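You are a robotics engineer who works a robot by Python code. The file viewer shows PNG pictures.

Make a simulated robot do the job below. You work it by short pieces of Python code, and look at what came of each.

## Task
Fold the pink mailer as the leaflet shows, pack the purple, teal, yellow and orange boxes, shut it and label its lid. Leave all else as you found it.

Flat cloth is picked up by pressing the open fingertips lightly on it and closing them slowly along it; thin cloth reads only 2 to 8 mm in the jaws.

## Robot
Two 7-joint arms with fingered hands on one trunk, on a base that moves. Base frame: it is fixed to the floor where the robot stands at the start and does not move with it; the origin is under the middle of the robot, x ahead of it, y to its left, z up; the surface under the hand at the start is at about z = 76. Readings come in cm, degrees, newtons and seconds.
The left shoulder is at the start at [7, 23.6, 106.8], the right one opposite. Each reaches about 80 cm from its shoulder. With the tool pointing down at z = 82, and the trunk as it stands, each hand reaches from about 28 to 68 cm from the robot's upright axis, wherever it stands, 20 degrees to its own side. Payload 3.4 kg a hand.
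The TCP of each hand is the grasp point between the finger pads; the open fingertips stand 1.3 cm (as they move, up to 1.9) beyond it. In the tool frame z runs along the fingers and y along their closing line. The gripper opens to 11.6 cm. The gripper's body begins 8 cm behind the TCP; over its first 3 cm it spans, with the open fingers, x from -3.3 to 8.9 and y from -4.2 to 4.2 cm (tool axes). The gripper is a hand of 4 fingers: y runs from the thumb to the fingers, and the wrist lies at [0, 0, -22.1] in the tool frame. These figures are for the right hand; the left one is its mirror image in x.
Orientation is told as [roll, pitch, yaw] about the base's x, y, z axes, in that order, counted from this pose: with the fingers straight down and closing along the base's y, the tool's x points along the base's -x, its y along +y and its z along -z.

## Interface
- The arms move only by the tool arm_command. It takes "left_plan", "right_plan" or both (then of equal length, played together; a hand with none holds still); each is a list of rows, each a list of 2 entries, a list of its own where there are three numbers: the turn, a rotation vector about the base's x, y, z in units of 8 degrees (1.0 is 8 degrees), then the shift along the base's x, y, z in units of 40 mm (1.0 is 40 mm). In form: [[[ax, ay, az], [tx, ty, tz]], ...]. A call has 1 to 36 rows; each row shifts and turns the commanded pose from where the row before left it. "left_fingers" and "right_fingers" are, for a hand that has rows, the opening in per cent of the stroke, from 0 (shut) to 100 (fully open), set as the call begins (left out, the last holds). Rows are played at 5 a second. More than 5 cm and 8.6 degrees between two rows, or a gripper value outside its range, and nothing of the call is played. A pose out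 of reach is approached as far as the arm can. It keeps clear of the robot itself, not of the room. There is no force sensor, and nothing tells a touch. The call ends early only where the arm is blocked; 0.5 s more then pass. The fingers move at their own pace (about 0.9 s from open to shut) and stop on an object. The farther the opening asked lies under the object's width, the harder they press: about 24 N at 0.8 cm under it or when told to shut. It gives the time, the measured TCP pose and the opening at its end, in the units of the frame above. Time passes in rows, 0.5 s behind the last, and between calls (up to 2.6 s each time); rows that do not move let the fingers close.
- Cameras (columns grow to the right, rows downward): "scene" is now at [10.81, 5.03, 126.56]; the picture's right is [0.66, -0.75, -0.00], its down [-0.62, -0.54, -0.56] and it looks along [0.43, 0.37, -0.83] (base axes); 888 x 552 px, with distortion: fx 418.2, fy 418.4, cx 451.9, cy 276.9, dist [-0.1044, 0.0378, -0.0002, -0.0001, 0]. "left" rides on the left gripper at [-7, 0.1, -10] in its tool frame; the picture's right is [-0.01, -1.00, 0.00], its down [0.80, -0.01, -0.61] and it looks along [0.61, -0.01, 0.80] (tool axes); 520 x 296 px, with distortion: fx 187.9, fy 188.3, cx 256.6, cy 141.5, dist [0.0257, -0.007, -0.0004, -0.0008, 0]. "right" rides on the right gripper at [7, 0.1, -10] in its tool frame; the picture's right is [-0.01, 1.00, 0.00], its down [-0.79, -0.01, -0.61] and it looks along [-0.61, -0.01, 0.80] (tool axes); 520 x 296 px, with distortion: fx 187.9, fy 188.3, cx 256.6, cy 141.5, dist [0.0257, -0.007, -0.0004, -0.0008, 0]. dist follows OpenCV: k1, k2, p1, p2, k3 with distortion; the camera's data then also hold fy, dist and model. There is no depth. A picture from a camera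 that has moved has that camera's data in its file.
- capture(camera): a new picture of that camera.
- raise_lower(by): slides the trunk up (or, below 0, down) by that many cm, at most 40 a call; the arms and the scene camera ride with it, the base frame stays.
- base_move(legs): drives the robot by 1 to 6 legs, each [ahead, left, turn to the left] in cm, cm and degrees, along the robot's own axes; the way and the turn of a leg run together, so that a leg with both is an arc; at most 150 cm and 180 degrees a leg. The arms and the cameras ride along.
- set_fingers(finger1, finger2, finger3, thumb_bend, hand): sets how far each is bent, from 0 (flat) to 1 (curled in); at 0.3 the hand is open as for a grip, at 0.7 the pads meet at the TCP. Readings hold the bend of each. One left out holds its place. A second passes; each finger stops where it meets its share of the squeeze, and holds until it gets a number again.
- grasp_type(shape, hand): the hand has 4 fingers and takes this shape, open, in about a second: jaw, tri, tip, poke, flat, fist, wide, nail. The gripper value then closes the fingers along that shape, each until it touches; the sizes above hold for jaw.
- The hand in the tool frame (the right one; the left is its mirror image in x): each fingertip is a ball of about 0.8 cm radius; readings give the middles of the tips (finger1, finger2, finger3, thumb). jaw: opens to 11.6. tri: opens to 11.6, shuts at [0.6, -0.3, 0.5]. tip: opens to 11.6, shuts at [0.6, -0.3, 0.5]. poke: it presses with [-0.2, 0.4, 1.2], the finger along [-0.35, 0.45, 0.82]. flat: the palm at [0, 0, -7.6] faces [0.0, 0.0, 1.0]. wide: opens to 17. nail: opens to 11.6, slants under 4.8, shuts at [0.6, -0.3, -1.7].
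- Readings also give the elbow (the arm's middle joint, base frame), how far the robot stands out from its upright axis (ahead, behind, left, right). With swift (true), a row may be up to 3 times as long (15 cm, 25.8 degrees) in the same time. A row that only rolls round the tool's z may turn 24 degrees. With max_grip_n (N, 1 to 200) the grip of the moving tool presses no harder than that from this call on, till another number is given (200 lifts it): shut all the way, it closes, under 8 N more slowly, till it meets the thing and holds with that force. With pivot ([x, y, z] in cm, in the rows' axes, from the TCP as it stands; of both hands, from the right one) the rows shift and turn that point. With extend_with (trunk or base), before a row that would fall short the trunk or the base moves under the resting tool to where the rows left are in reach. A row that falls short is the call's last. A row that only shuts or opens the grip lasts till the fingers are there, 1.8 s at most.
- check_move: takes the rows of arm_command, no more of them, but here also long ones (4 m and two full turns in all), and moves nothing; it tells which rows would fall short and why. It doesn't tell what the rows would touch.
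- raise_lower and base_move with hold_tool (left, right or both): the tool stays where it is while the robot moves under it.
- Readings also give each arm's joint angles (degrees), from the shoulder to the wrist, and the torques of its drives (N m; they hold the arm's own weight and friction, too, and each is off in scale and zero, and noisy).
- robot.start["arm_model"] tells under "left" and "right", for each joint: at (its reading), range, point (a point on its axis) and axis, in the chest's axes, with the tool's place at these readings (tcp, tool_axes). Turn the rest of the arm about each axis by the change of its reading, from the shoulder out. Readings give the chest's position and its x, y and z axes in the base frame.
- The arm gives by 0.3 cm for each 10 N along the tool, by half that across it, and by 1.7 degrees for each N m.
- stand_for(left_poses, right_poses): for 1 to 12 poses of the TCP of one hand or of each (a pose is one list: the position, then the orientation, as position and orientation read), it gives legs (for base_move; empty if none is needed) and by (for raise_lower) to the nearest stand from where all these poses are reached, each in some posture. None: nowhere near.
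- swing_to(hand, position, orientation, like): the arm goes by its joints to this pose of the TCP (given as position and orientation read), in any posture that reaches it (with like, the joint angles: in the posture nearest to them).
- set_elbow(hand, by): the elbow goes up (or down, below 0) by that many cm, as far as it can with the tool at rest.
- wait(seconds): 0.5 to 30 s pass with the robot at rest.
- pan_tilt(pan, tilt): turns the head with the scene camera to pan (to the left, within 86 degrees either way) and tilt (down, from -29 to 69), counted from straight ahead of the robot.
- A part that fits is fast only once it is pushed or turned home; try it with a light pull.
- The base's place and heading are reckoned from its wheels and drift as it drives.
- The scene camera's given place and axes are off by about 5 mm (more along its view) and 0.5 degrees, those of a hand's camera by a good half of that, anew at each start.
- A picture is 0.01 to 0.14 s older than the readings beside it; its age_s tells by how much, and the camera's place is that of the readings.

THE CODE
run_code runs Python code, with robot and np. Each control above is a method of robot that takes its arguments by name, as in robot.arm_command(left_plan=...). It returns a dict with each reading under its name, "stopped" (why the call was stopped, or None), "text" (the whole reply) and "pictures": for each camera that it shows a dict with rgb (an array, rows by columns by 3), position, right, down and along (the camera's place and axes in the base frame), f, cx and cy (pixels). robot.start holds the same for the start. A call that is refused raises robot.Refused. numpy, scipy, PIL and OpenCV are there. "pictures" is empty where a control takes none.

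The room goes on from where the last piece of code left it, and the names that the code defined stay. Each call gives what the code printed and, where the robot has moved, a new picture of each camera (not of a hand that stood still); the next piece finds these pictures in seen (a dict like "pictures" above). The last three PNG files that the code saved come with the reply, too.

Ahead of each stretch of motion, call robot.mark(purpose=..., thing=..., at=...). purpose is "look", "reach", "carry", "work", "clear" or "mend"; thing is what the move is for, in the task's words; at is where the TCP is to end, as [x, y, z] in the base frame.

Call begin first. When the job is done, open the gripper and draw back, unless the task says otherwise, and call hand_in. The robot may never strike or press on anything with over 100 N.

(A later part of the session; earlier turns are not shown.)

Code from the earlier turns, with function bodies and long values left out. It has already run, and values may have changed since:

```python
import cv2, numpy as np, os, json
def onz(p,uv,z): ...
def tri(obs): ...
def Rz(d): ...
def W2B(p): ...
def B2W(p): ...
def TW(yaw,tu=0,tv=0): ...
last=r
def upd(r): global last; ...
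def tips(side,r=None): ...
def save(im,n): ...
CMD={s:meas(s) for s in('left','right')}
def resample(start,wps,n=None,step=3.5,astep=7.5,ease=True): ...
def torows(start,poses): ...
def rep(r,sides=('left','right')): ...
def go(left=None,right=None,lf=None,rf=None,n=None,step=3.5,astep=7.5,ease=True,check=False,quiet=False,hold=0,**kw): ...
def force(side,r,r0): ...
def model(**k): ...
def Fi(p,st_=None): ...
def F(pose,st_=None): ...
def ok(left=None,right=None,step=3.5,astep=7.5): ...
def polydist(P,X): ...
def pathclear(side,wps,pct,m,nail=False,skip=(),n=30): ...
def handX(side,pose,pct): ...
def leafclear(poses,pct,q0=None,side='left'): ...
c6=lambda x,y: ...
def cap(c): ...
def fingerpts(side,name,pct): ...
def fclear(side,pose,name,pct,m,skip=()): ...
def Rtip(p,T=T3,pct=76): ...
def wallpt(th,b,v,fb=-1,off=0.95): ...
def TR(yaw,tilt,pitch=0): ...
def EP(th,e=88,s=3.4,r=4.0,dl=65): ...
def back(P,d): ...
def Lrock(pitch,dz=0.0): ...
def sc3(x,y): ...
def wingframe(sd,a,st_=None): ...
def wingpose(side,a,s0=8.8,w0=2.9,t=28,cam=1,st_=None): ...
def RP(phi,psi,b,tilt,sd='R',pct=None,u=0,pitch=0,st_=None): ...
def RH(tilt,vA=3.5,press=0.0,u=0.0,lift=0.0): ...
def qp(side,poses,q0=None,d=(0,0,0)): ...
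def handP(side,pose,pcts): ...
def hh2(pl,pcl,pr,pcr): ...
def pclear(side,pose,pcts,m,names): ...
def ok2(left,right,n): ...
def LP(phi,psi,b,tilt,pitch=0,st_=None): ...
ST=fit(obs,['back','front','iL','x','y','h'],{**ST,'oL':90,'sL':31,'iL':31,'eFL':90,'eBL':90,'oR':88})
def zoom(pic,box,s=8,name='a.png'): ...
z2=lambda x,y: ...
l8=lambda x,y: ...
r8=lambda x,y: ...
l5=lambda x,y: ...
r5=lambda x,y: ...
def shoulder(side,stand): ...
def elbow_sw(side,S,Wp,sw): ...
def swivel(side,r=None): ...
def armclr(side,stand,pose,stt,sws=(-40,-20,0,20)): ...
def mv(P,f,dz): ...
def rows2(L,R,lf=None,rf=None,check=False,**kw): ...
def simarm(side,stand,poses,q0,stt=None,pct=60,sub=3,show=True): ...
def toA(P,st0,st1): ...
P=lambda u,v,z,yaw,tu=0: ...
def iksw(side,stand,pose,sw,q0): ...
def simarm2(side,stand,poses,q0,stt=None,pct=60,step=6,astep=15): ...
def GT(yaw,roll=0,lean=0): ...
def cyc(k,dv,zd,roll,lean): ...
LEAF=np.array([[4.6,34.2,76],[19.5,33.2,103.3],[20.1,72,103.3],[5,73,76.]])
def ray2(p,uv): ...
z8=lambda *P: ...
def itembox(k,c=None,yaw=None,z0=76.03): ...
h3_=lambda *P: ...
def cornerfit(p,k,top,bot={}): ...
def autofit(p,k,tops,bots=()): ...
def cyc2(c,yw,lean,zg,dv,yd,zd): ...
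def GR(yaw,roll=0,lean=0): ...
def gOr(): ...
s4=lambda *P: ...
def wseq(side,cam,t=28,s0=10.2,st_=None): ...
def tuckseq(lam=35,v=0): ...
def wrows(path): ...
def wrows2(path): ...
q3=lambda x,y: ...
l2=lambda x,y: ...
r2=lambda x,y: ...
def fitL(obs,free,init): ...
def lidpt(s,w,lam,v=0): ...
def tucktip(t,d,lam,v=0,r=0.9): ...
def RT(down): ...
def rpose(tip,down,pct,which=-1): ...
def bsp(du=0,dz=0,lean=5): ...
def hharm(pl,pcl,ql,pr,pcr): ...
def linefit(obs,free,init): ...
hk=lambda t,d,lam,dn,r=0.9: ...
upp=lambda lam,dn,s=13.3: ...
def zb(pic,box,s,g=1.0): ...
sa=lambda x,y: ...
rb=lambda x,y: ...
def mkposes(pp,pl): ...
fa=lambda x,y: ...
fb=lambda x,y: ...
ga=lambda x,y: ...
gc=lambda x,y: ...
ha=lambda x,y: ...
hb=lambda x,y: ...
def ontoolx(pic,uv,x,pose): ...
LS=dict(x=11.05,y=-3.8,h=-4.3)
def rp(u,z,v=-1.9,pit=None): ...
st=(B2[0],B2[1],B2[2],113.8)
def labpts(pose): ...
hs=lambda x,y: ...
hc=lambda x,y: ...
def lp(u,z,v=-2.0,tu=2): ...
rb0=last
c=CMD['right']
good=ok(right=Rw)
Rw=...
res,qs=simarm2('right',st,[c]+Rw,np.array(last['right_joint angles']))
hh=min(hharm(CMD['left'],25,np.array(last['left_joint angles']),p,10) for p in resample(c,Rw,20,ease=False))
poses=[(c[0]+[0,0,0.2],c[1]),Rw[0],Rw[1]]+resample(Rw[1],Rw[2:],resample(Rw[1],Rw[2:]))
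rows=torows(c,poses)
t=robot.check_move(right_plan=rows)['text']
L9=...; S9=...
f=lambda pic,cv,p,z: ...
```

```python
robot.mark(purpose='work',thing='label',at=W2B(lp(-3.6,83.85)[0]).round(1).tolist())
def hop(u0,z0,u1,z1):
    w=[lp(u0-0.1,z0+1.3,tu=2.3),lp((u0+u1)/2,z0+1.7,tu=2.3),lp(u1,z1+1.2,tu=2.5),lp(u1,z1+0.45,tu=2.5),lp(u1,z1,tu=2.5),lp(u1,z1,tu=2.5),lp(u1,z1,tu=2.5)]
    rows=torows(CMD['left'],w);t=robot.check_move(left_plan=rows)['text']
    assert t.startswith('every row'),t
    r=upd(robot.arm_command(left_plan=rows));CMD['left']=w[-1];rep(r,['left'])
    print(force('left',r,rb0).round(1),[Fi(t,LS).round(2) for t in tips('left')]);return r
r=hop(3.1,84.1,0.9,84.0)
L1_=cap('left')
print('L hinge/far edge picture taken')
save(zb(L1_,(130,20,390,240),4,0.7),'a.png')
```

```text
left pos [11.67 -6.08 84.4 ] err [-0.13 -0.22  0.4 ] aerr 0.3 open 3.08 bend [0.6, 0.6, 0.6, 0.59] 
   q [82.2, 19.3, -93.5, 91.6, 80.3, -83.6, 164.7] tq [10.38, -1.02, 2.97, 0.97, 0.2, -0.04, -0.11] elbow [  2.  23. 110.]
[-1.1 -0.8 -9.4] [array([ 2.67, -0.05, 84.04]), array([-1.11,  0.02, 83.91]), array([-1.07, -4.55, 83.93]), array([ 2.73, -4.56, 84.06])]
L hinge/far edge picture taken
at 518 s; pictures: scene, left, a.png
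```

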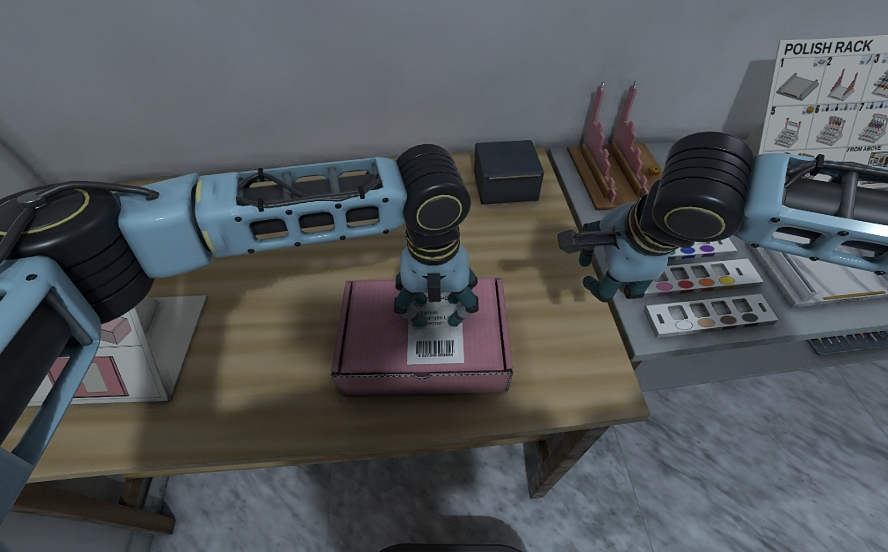

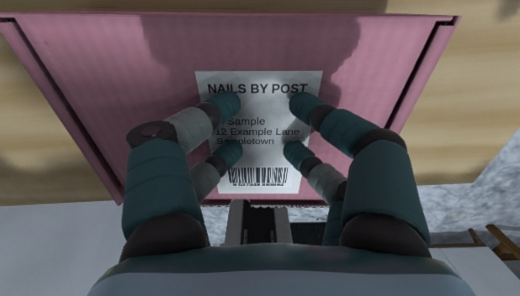

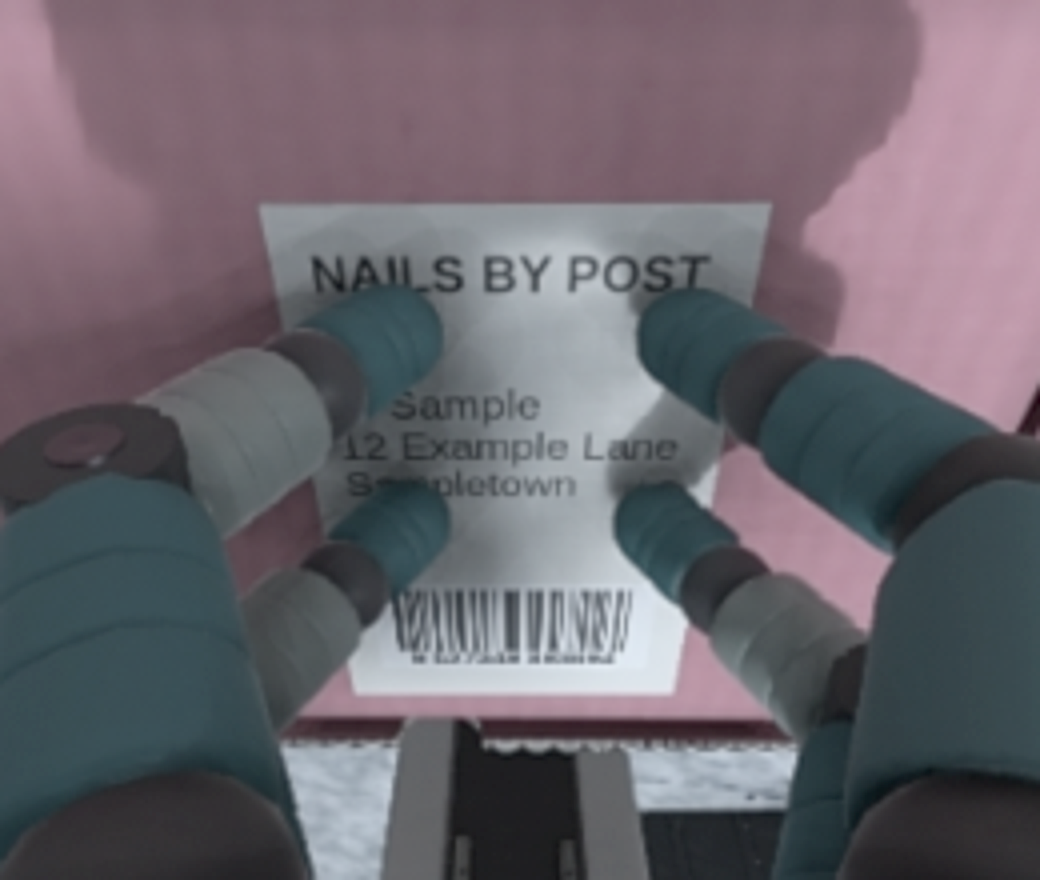

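```python
qL=np.array(last['left_joint angles'])
def lq(u,z,yaw,v=-1.9,tu=2.5): return F(([u,v,z],TW(yaw,tu)),LS)
for yaw in(-10,0,10):
    print(yaw,simarm2('left',st,[CMD['left'],lq(-3.5,83.85,yaw)],qL)[1][-1].round())
best=min((-10,10),key=lambda y:simarm2('left',st,[CMD['left'],lq(-3.5,83.85,y)],qL)[1][-1][6])
w=[lq(0.8,85.3,0),lq(-1.4,85.7,best/2),lq(-3.5,85.05,best),lq(-3.5,84.3,best),lq(-3.5,83.85,best),lq(-3.5,83.85,best),lq(-3.5,83.85,best)]
rows=torows(CMD['left'],w);t=robot.check_move(left_plan=rows)['text'];print(t[:60])
if t.startswith('every row'):
    r=upd(robot.arm_command(left_plan=rows));CMD['left']=w[-1];rep(r,['left'])
    print(force('left',r,rb0).round(1),[Fi(t,LS).round(2) for t in tips('left')])
    L2_=cap('left');S9=cap('scene');R9=cap('right')
    save(zb(L2_,(130,0,390,220),4,0.7),'a.png');save(zb(S9,(330,250,520,400),5,0.7),'b.png')
```

```text
-10 [ 82.  23. -95. 103.  78. -83. 163.]
0 [ 79.  23. -92. 103.  76. -86. 172.]
10 [  52.   18.  -64.  103.   53. -107.  172.]
every row is in reach
left fingertips at the last pose, as n
left pos [ 7.36 -5.61 84.26] err [-0.05 -0.18  0.41] aerr 0.3 open 3.09 bend [0.6, 0.6, 0.6, 0.59] 
   q [81.9, 22.4, -94.9, 102.6, 78.3, -83.4, 163.2] tq [11.23, -0.48, 3.31, 1.39, 0.03, -0.25, -0.05] elbow [  2.  25. 110.]
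[-0.9  0.3 -7.6] [array([-1.27, -0.11, 83.9 ]), array([-5.06,  0.28, 83.78]), array([-5.77, -3.91, 83.8 ]), array([-2.01, -4.7 , 83.91])]
at 520 s; pictures: scene, left, a.png, b.png
```

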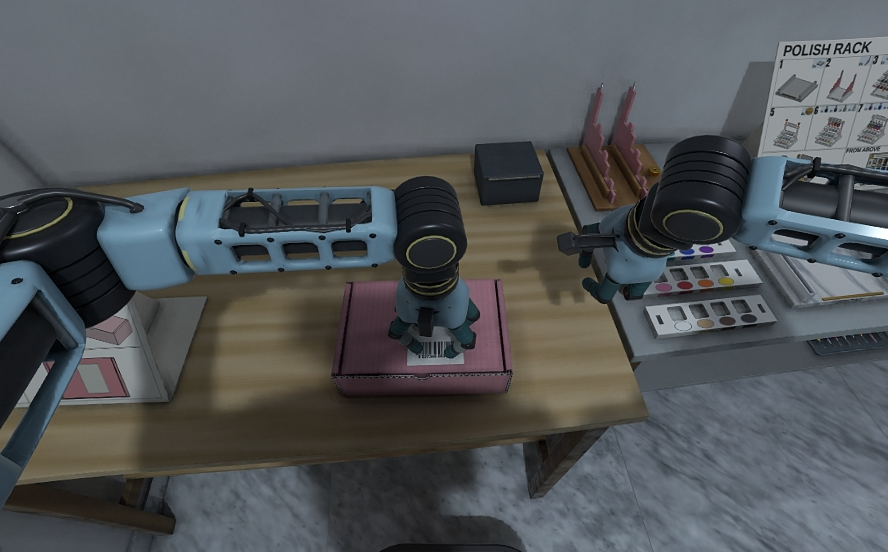

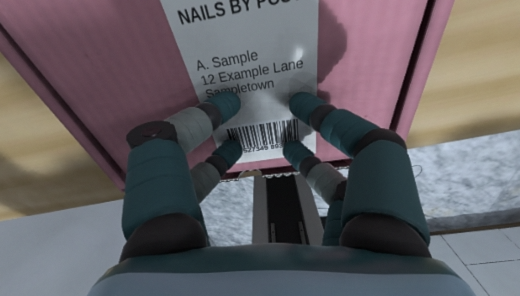

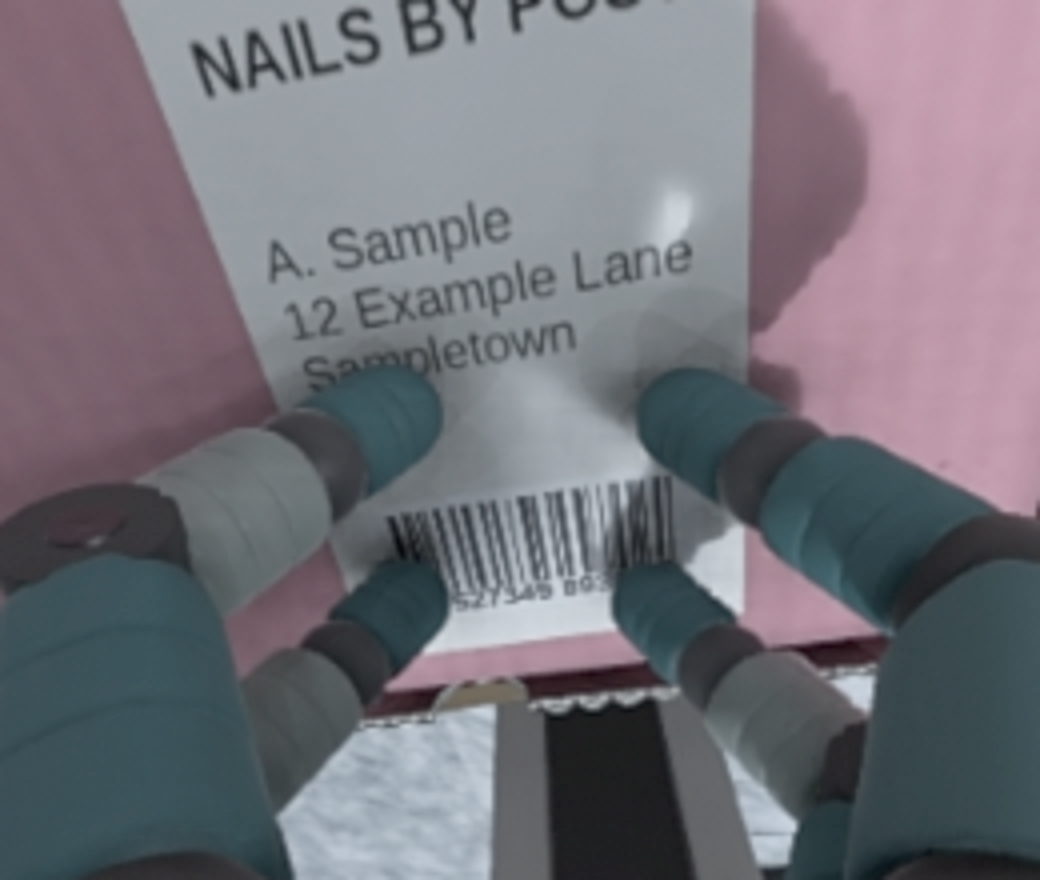

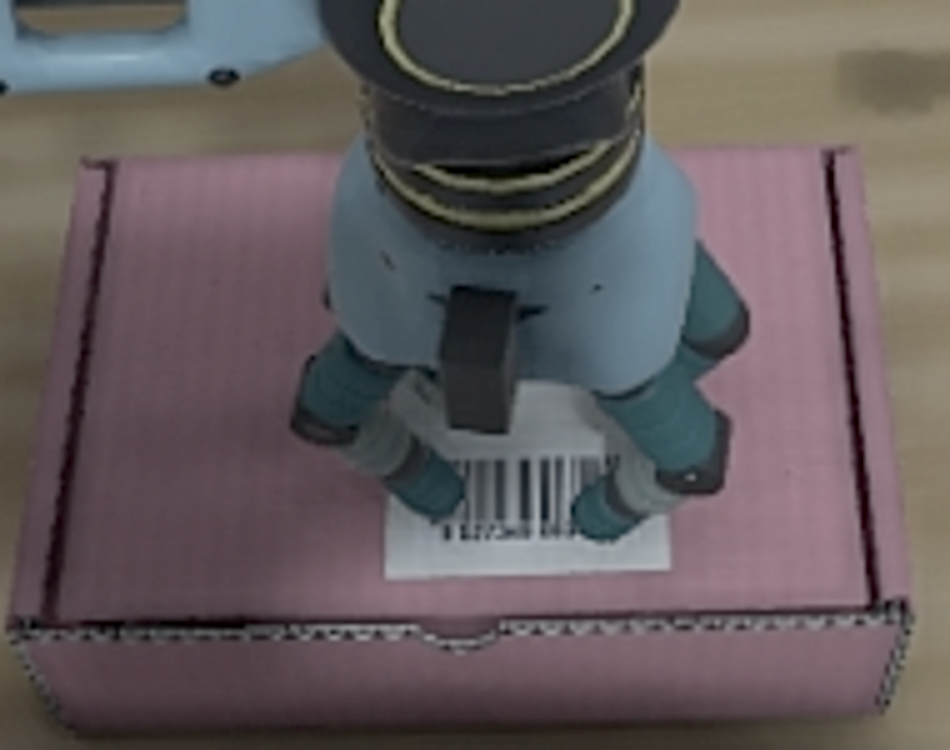

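```python
c=CMD['left']
Lend=(np.array([12.,15,96]),Rz(-14)@TW(0))
w=[(c[0]+[0.3,0,2.5],c[1]),(c[0]+[4.5,6,8],c[1])]
print(simarm2('left',st,[c]+w+[Lend],np.array(last['left_joint angles']))[0])
if ok(left=w+[Lend]):
    robot.mark(purpose='clear',thing='label',at=W2B(Lend[0]).round(1).tolist())
    r=go(left=w)
    L9=cap('left');S9=cap('scene')
    save(zb(L9,(200,0,460,220),4,0.7),'a.png');save(zb(S9,(330,250,520,400),5,0.7),'b.png')
```

```text
{'err': 0.0, 'leaf': 15.1, 'lid': 17.3, 'marg': 9.4, 'dq': 9.1, 'q2': 58.8, 'q4': 102.6}
left pos [11.84  0.48 92.04] err [-0.08 -0.09  0.19] aerr 0.4 open 2.92 bend [0.6, 0.6, 0.6, 0.6] 
   q [88.1, 33.0, -87.7, 103.7, 86.1, -90.8, 152.4] tq [13.64, 0.44, 5.09, 0.89, -0.12, 0.05, -0.1] elbow [  1.  29. 113.]
at 522 s; pictures: scene, left, a.png, b.png
```

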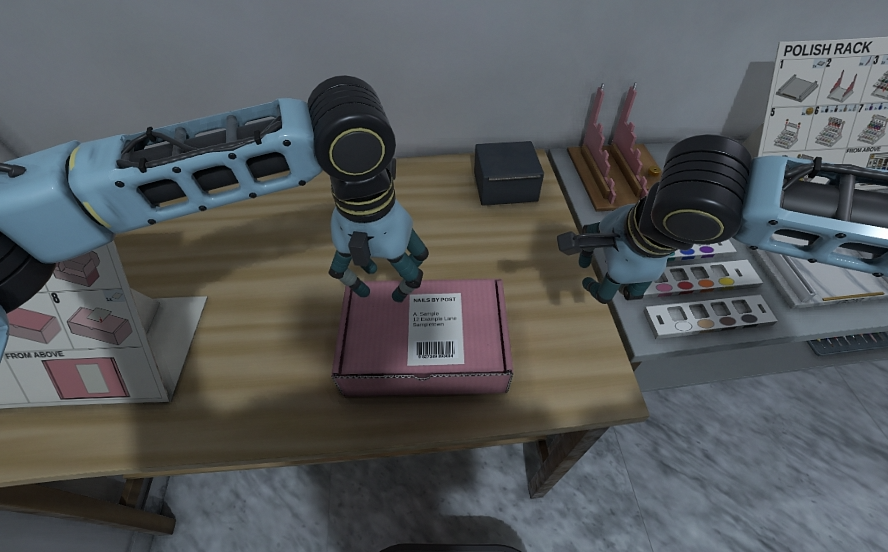

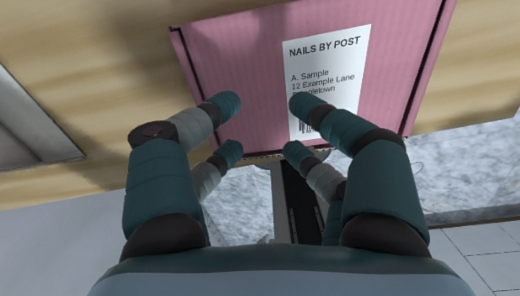

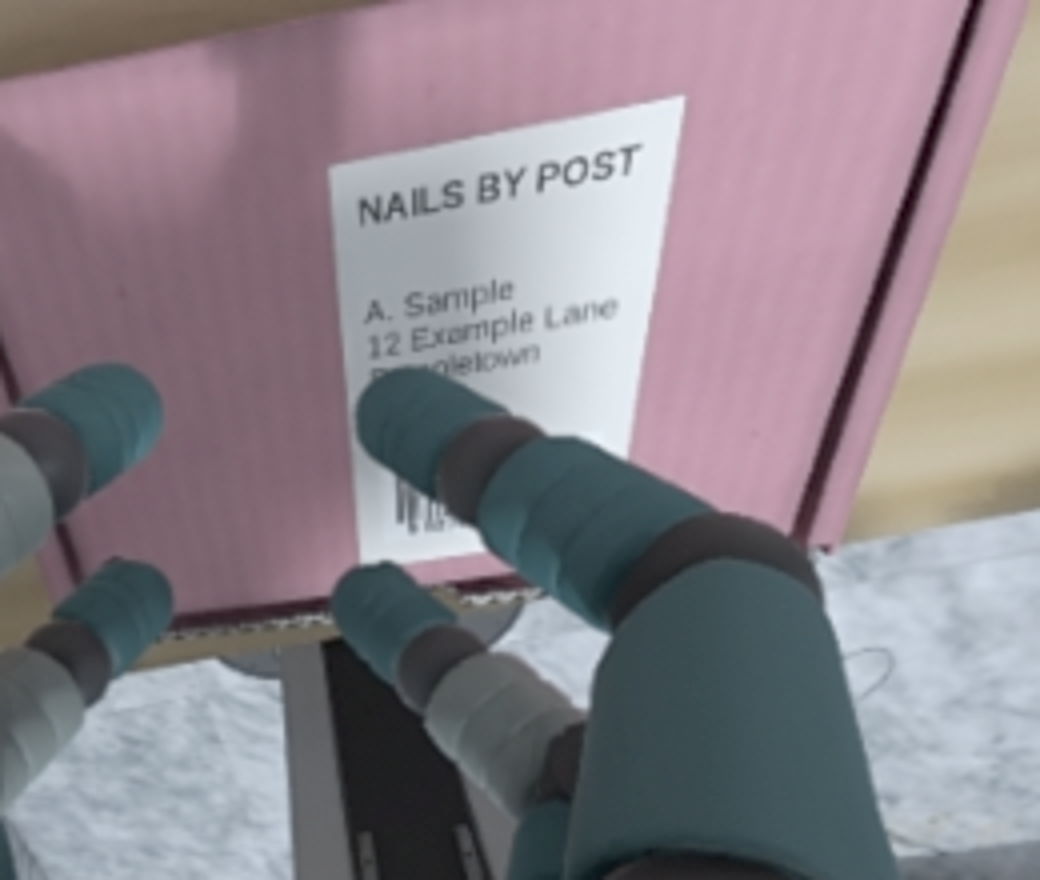

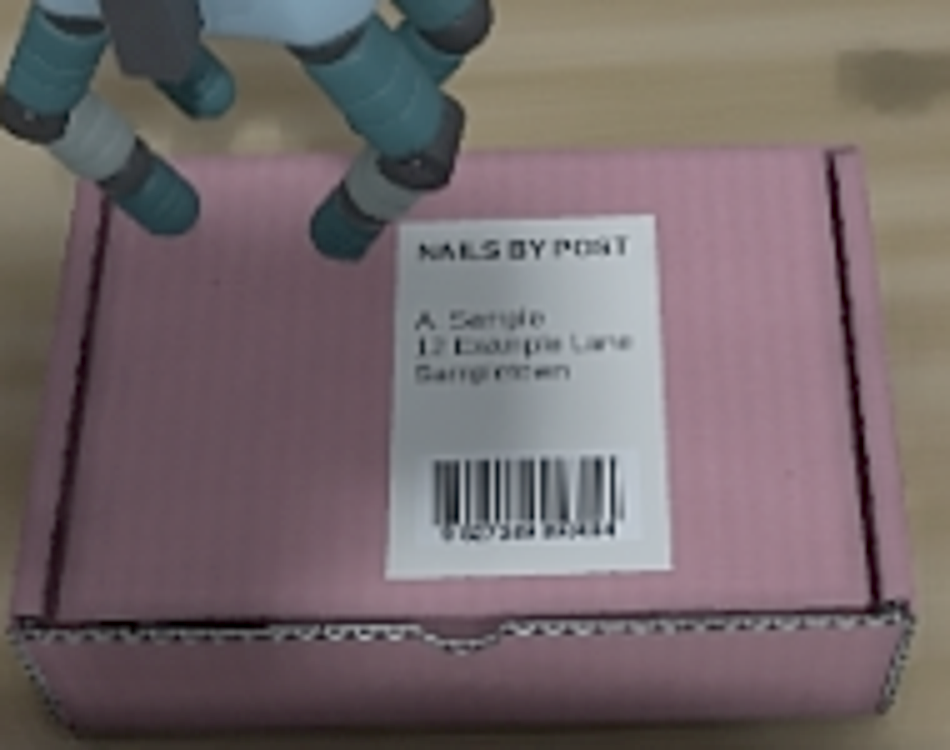

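```python
Rend=(np.array([11.,-29,96]),RT(72))
print(simarm2('right',st,[CMD['right'],Rend],np.array(last['right_joint angles']))[0],leafclear('left',Lend,100) if False else '')
X,a=handX('left',Lend,100);print((polydist(LEAF,X)-a).min().round(1))
if ok2([Lend],[Rend],6):
    robot.mark(purpose='clear',thing='pink mailer',at=W2B(Lend[0]).round(1).tolist())
    r=go(left=[Lend],right=[Rend],lf=100,rf=100,n=6)
    L9=cap('left');S9=cap('scene');R9=cap('right')
    save(zb(S9,(320,260,530,410),5,0.7),'a.png');save(zb(L9,(250,0,520,200),4,0.7),'b.png')
    f=lambda p,z:Fi(B2W(onz(S9,p,z)),LS).round(2)
```

```text
{'err': 0.0, 'leaf': 58.6, 'lid': 27.0, 'marg': 20.6, 'dq': 10.6, 'q2': 59.8, 'q4': 119.5} 
11.3
every row is in reach
left pos [11.88 14.94 96.37] err [-0.12 -0.06  0.37] aerr 0.2 open 11.52 bend [0.3, 0.3, 0.3, 0.3] 
   q [91.0, 58.4, -83.2, 112.0, 93.4, -97.0, 135.6] tq [12.04, -0.44, 5.0, 0.24, -0.03, -0.01, -0.06] elbow [ -6.  39. 115.]
right pos [ 10.92 -29.08  95.92] err [-0.08 -0.08 -0.08] aerr 0.1 open 11.49 bend [0.3, 0.3, 0.3, 0.31] 
   q [106.3, 60.8, -102.7, 120.5, 82.9, -76.6, 54.9] tq [10.21, -1.36, 6.3, -0.77, -0.09, 0.09, -0.04] elbow [-17. -52. 118.]
at 524 s; pictures: scene, right, left, a.png, b.png
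```

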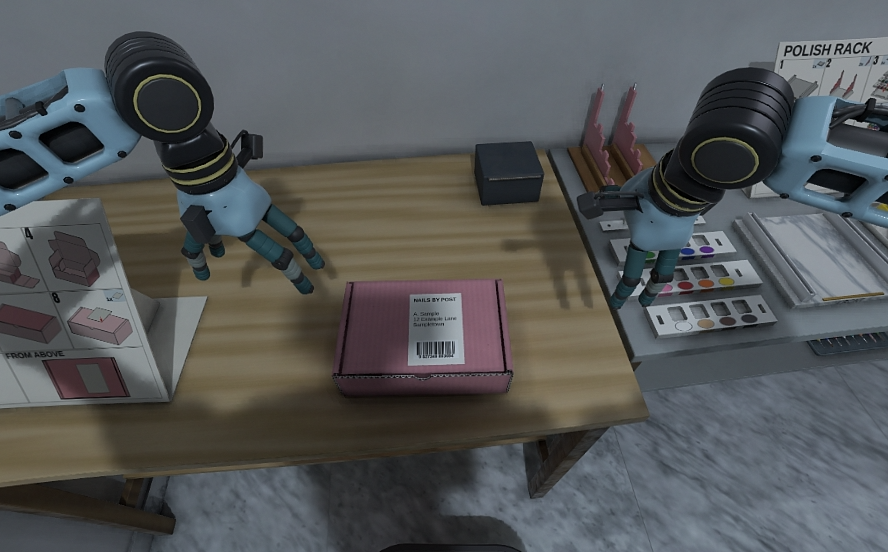

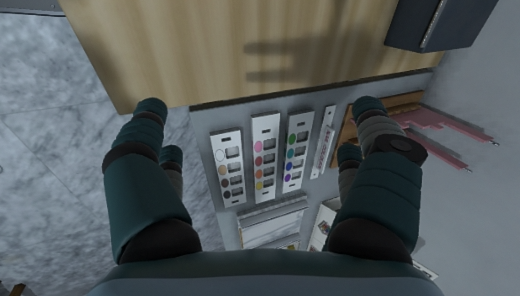

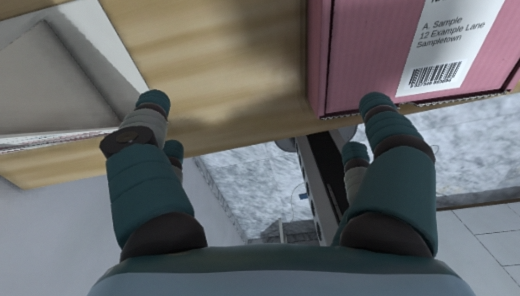

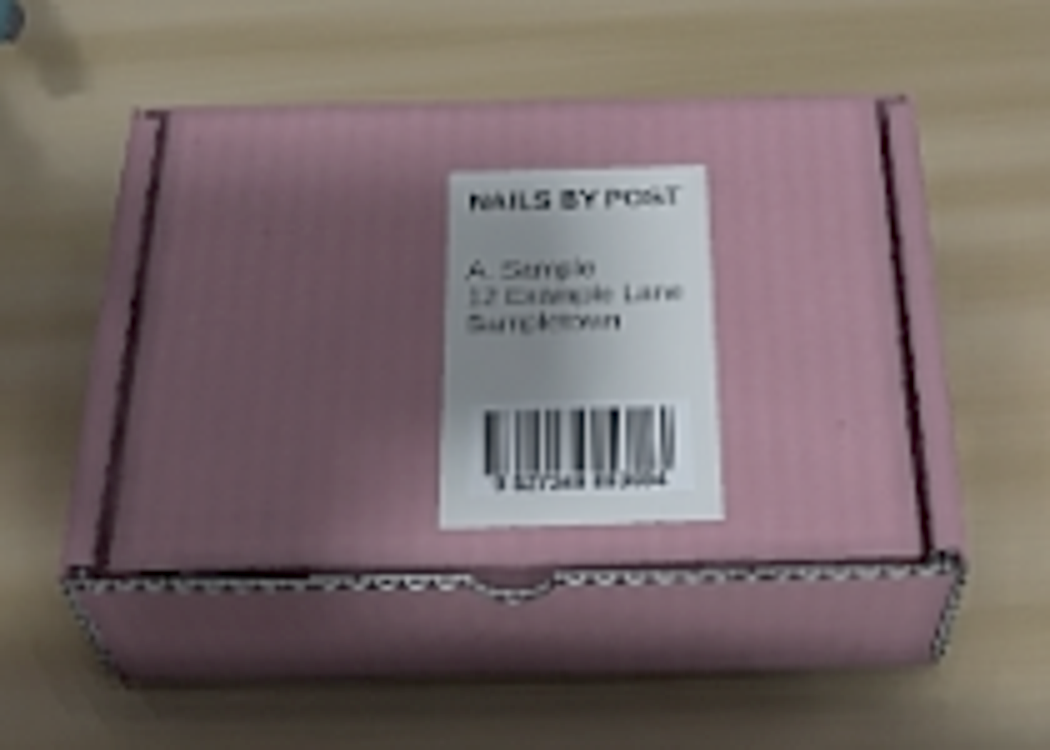

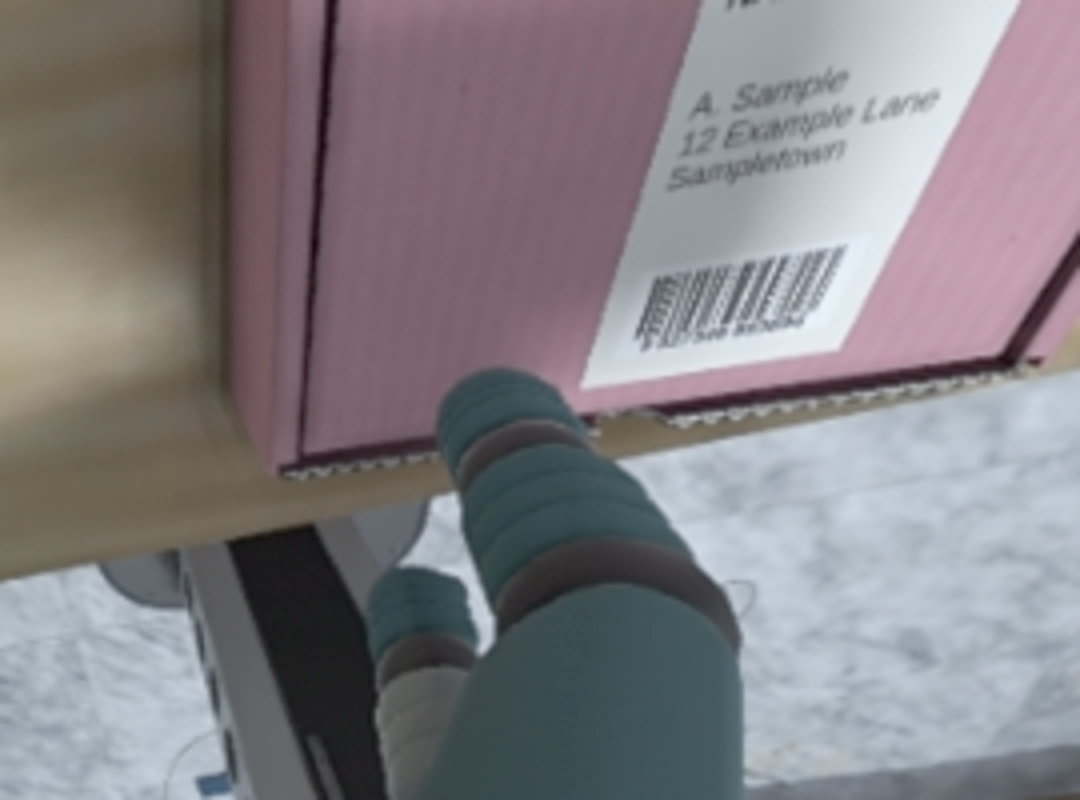

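```python
sa=lambda x,y:(320+x/5-0.5,260+y/5-0.5);lb=lambda x,y:(250+x/4-0.5,y/4-0.5)
for k,a,b in(('label near L',(440,528),(580,389)),('label near R',(725,519),(839,350)),('lid front L',(112,566),(302,456)),('lid front R',(920,552),(1003,356))):
    X,e=tri([(S9,sa(*a)),(L9,lb(*b))]);print(k,Fi(B2W(X),LS).round(2),np.round(e,1))
g=lambda p,z:Fi(B2W(onz(S9,sa(*p),z)),LS)
lid=np.array([g((167,109),83.3),g((878,98),83.3),g((920,552),83.0),g((112,566),83.0)]);lab=np.array([g((450,171),83.25),g((705,165),83.25),g((725,519),83.03),g((440,528),83.03)])
print(lid.round(1),lab.round(1),(lab.mean(0)-lid.mean(0)).round(2))
```

```text
label near L [-6.96  1.98 83.02] [1.2 1.6]
label near R [-6.9  -5.65 83.02] [0.9 1.4]
lid front L [-7.97 10.73 83.04] [0.9 1. ]
lid front R [ -7.99 -10.83  82.99] [1.  1.8]
[[  7.1  11.   83.3]
 [  7.  -10.9  83.3]
 [ -8.1 -10.7  83. ]
 [ -8.   10.9  83. ]] [[ 4.6  2.2 83.2]
 [ 4.6 -5.5 83.2]
 [-7.  -5.6 83. ]
 [-7.1  2.1 83. ]] [-0.71 -1.75 -0.01]
at 524 s; pictures: none, as the robot has not moved
```

Request:
hand_in()

```text
Handed in.
```

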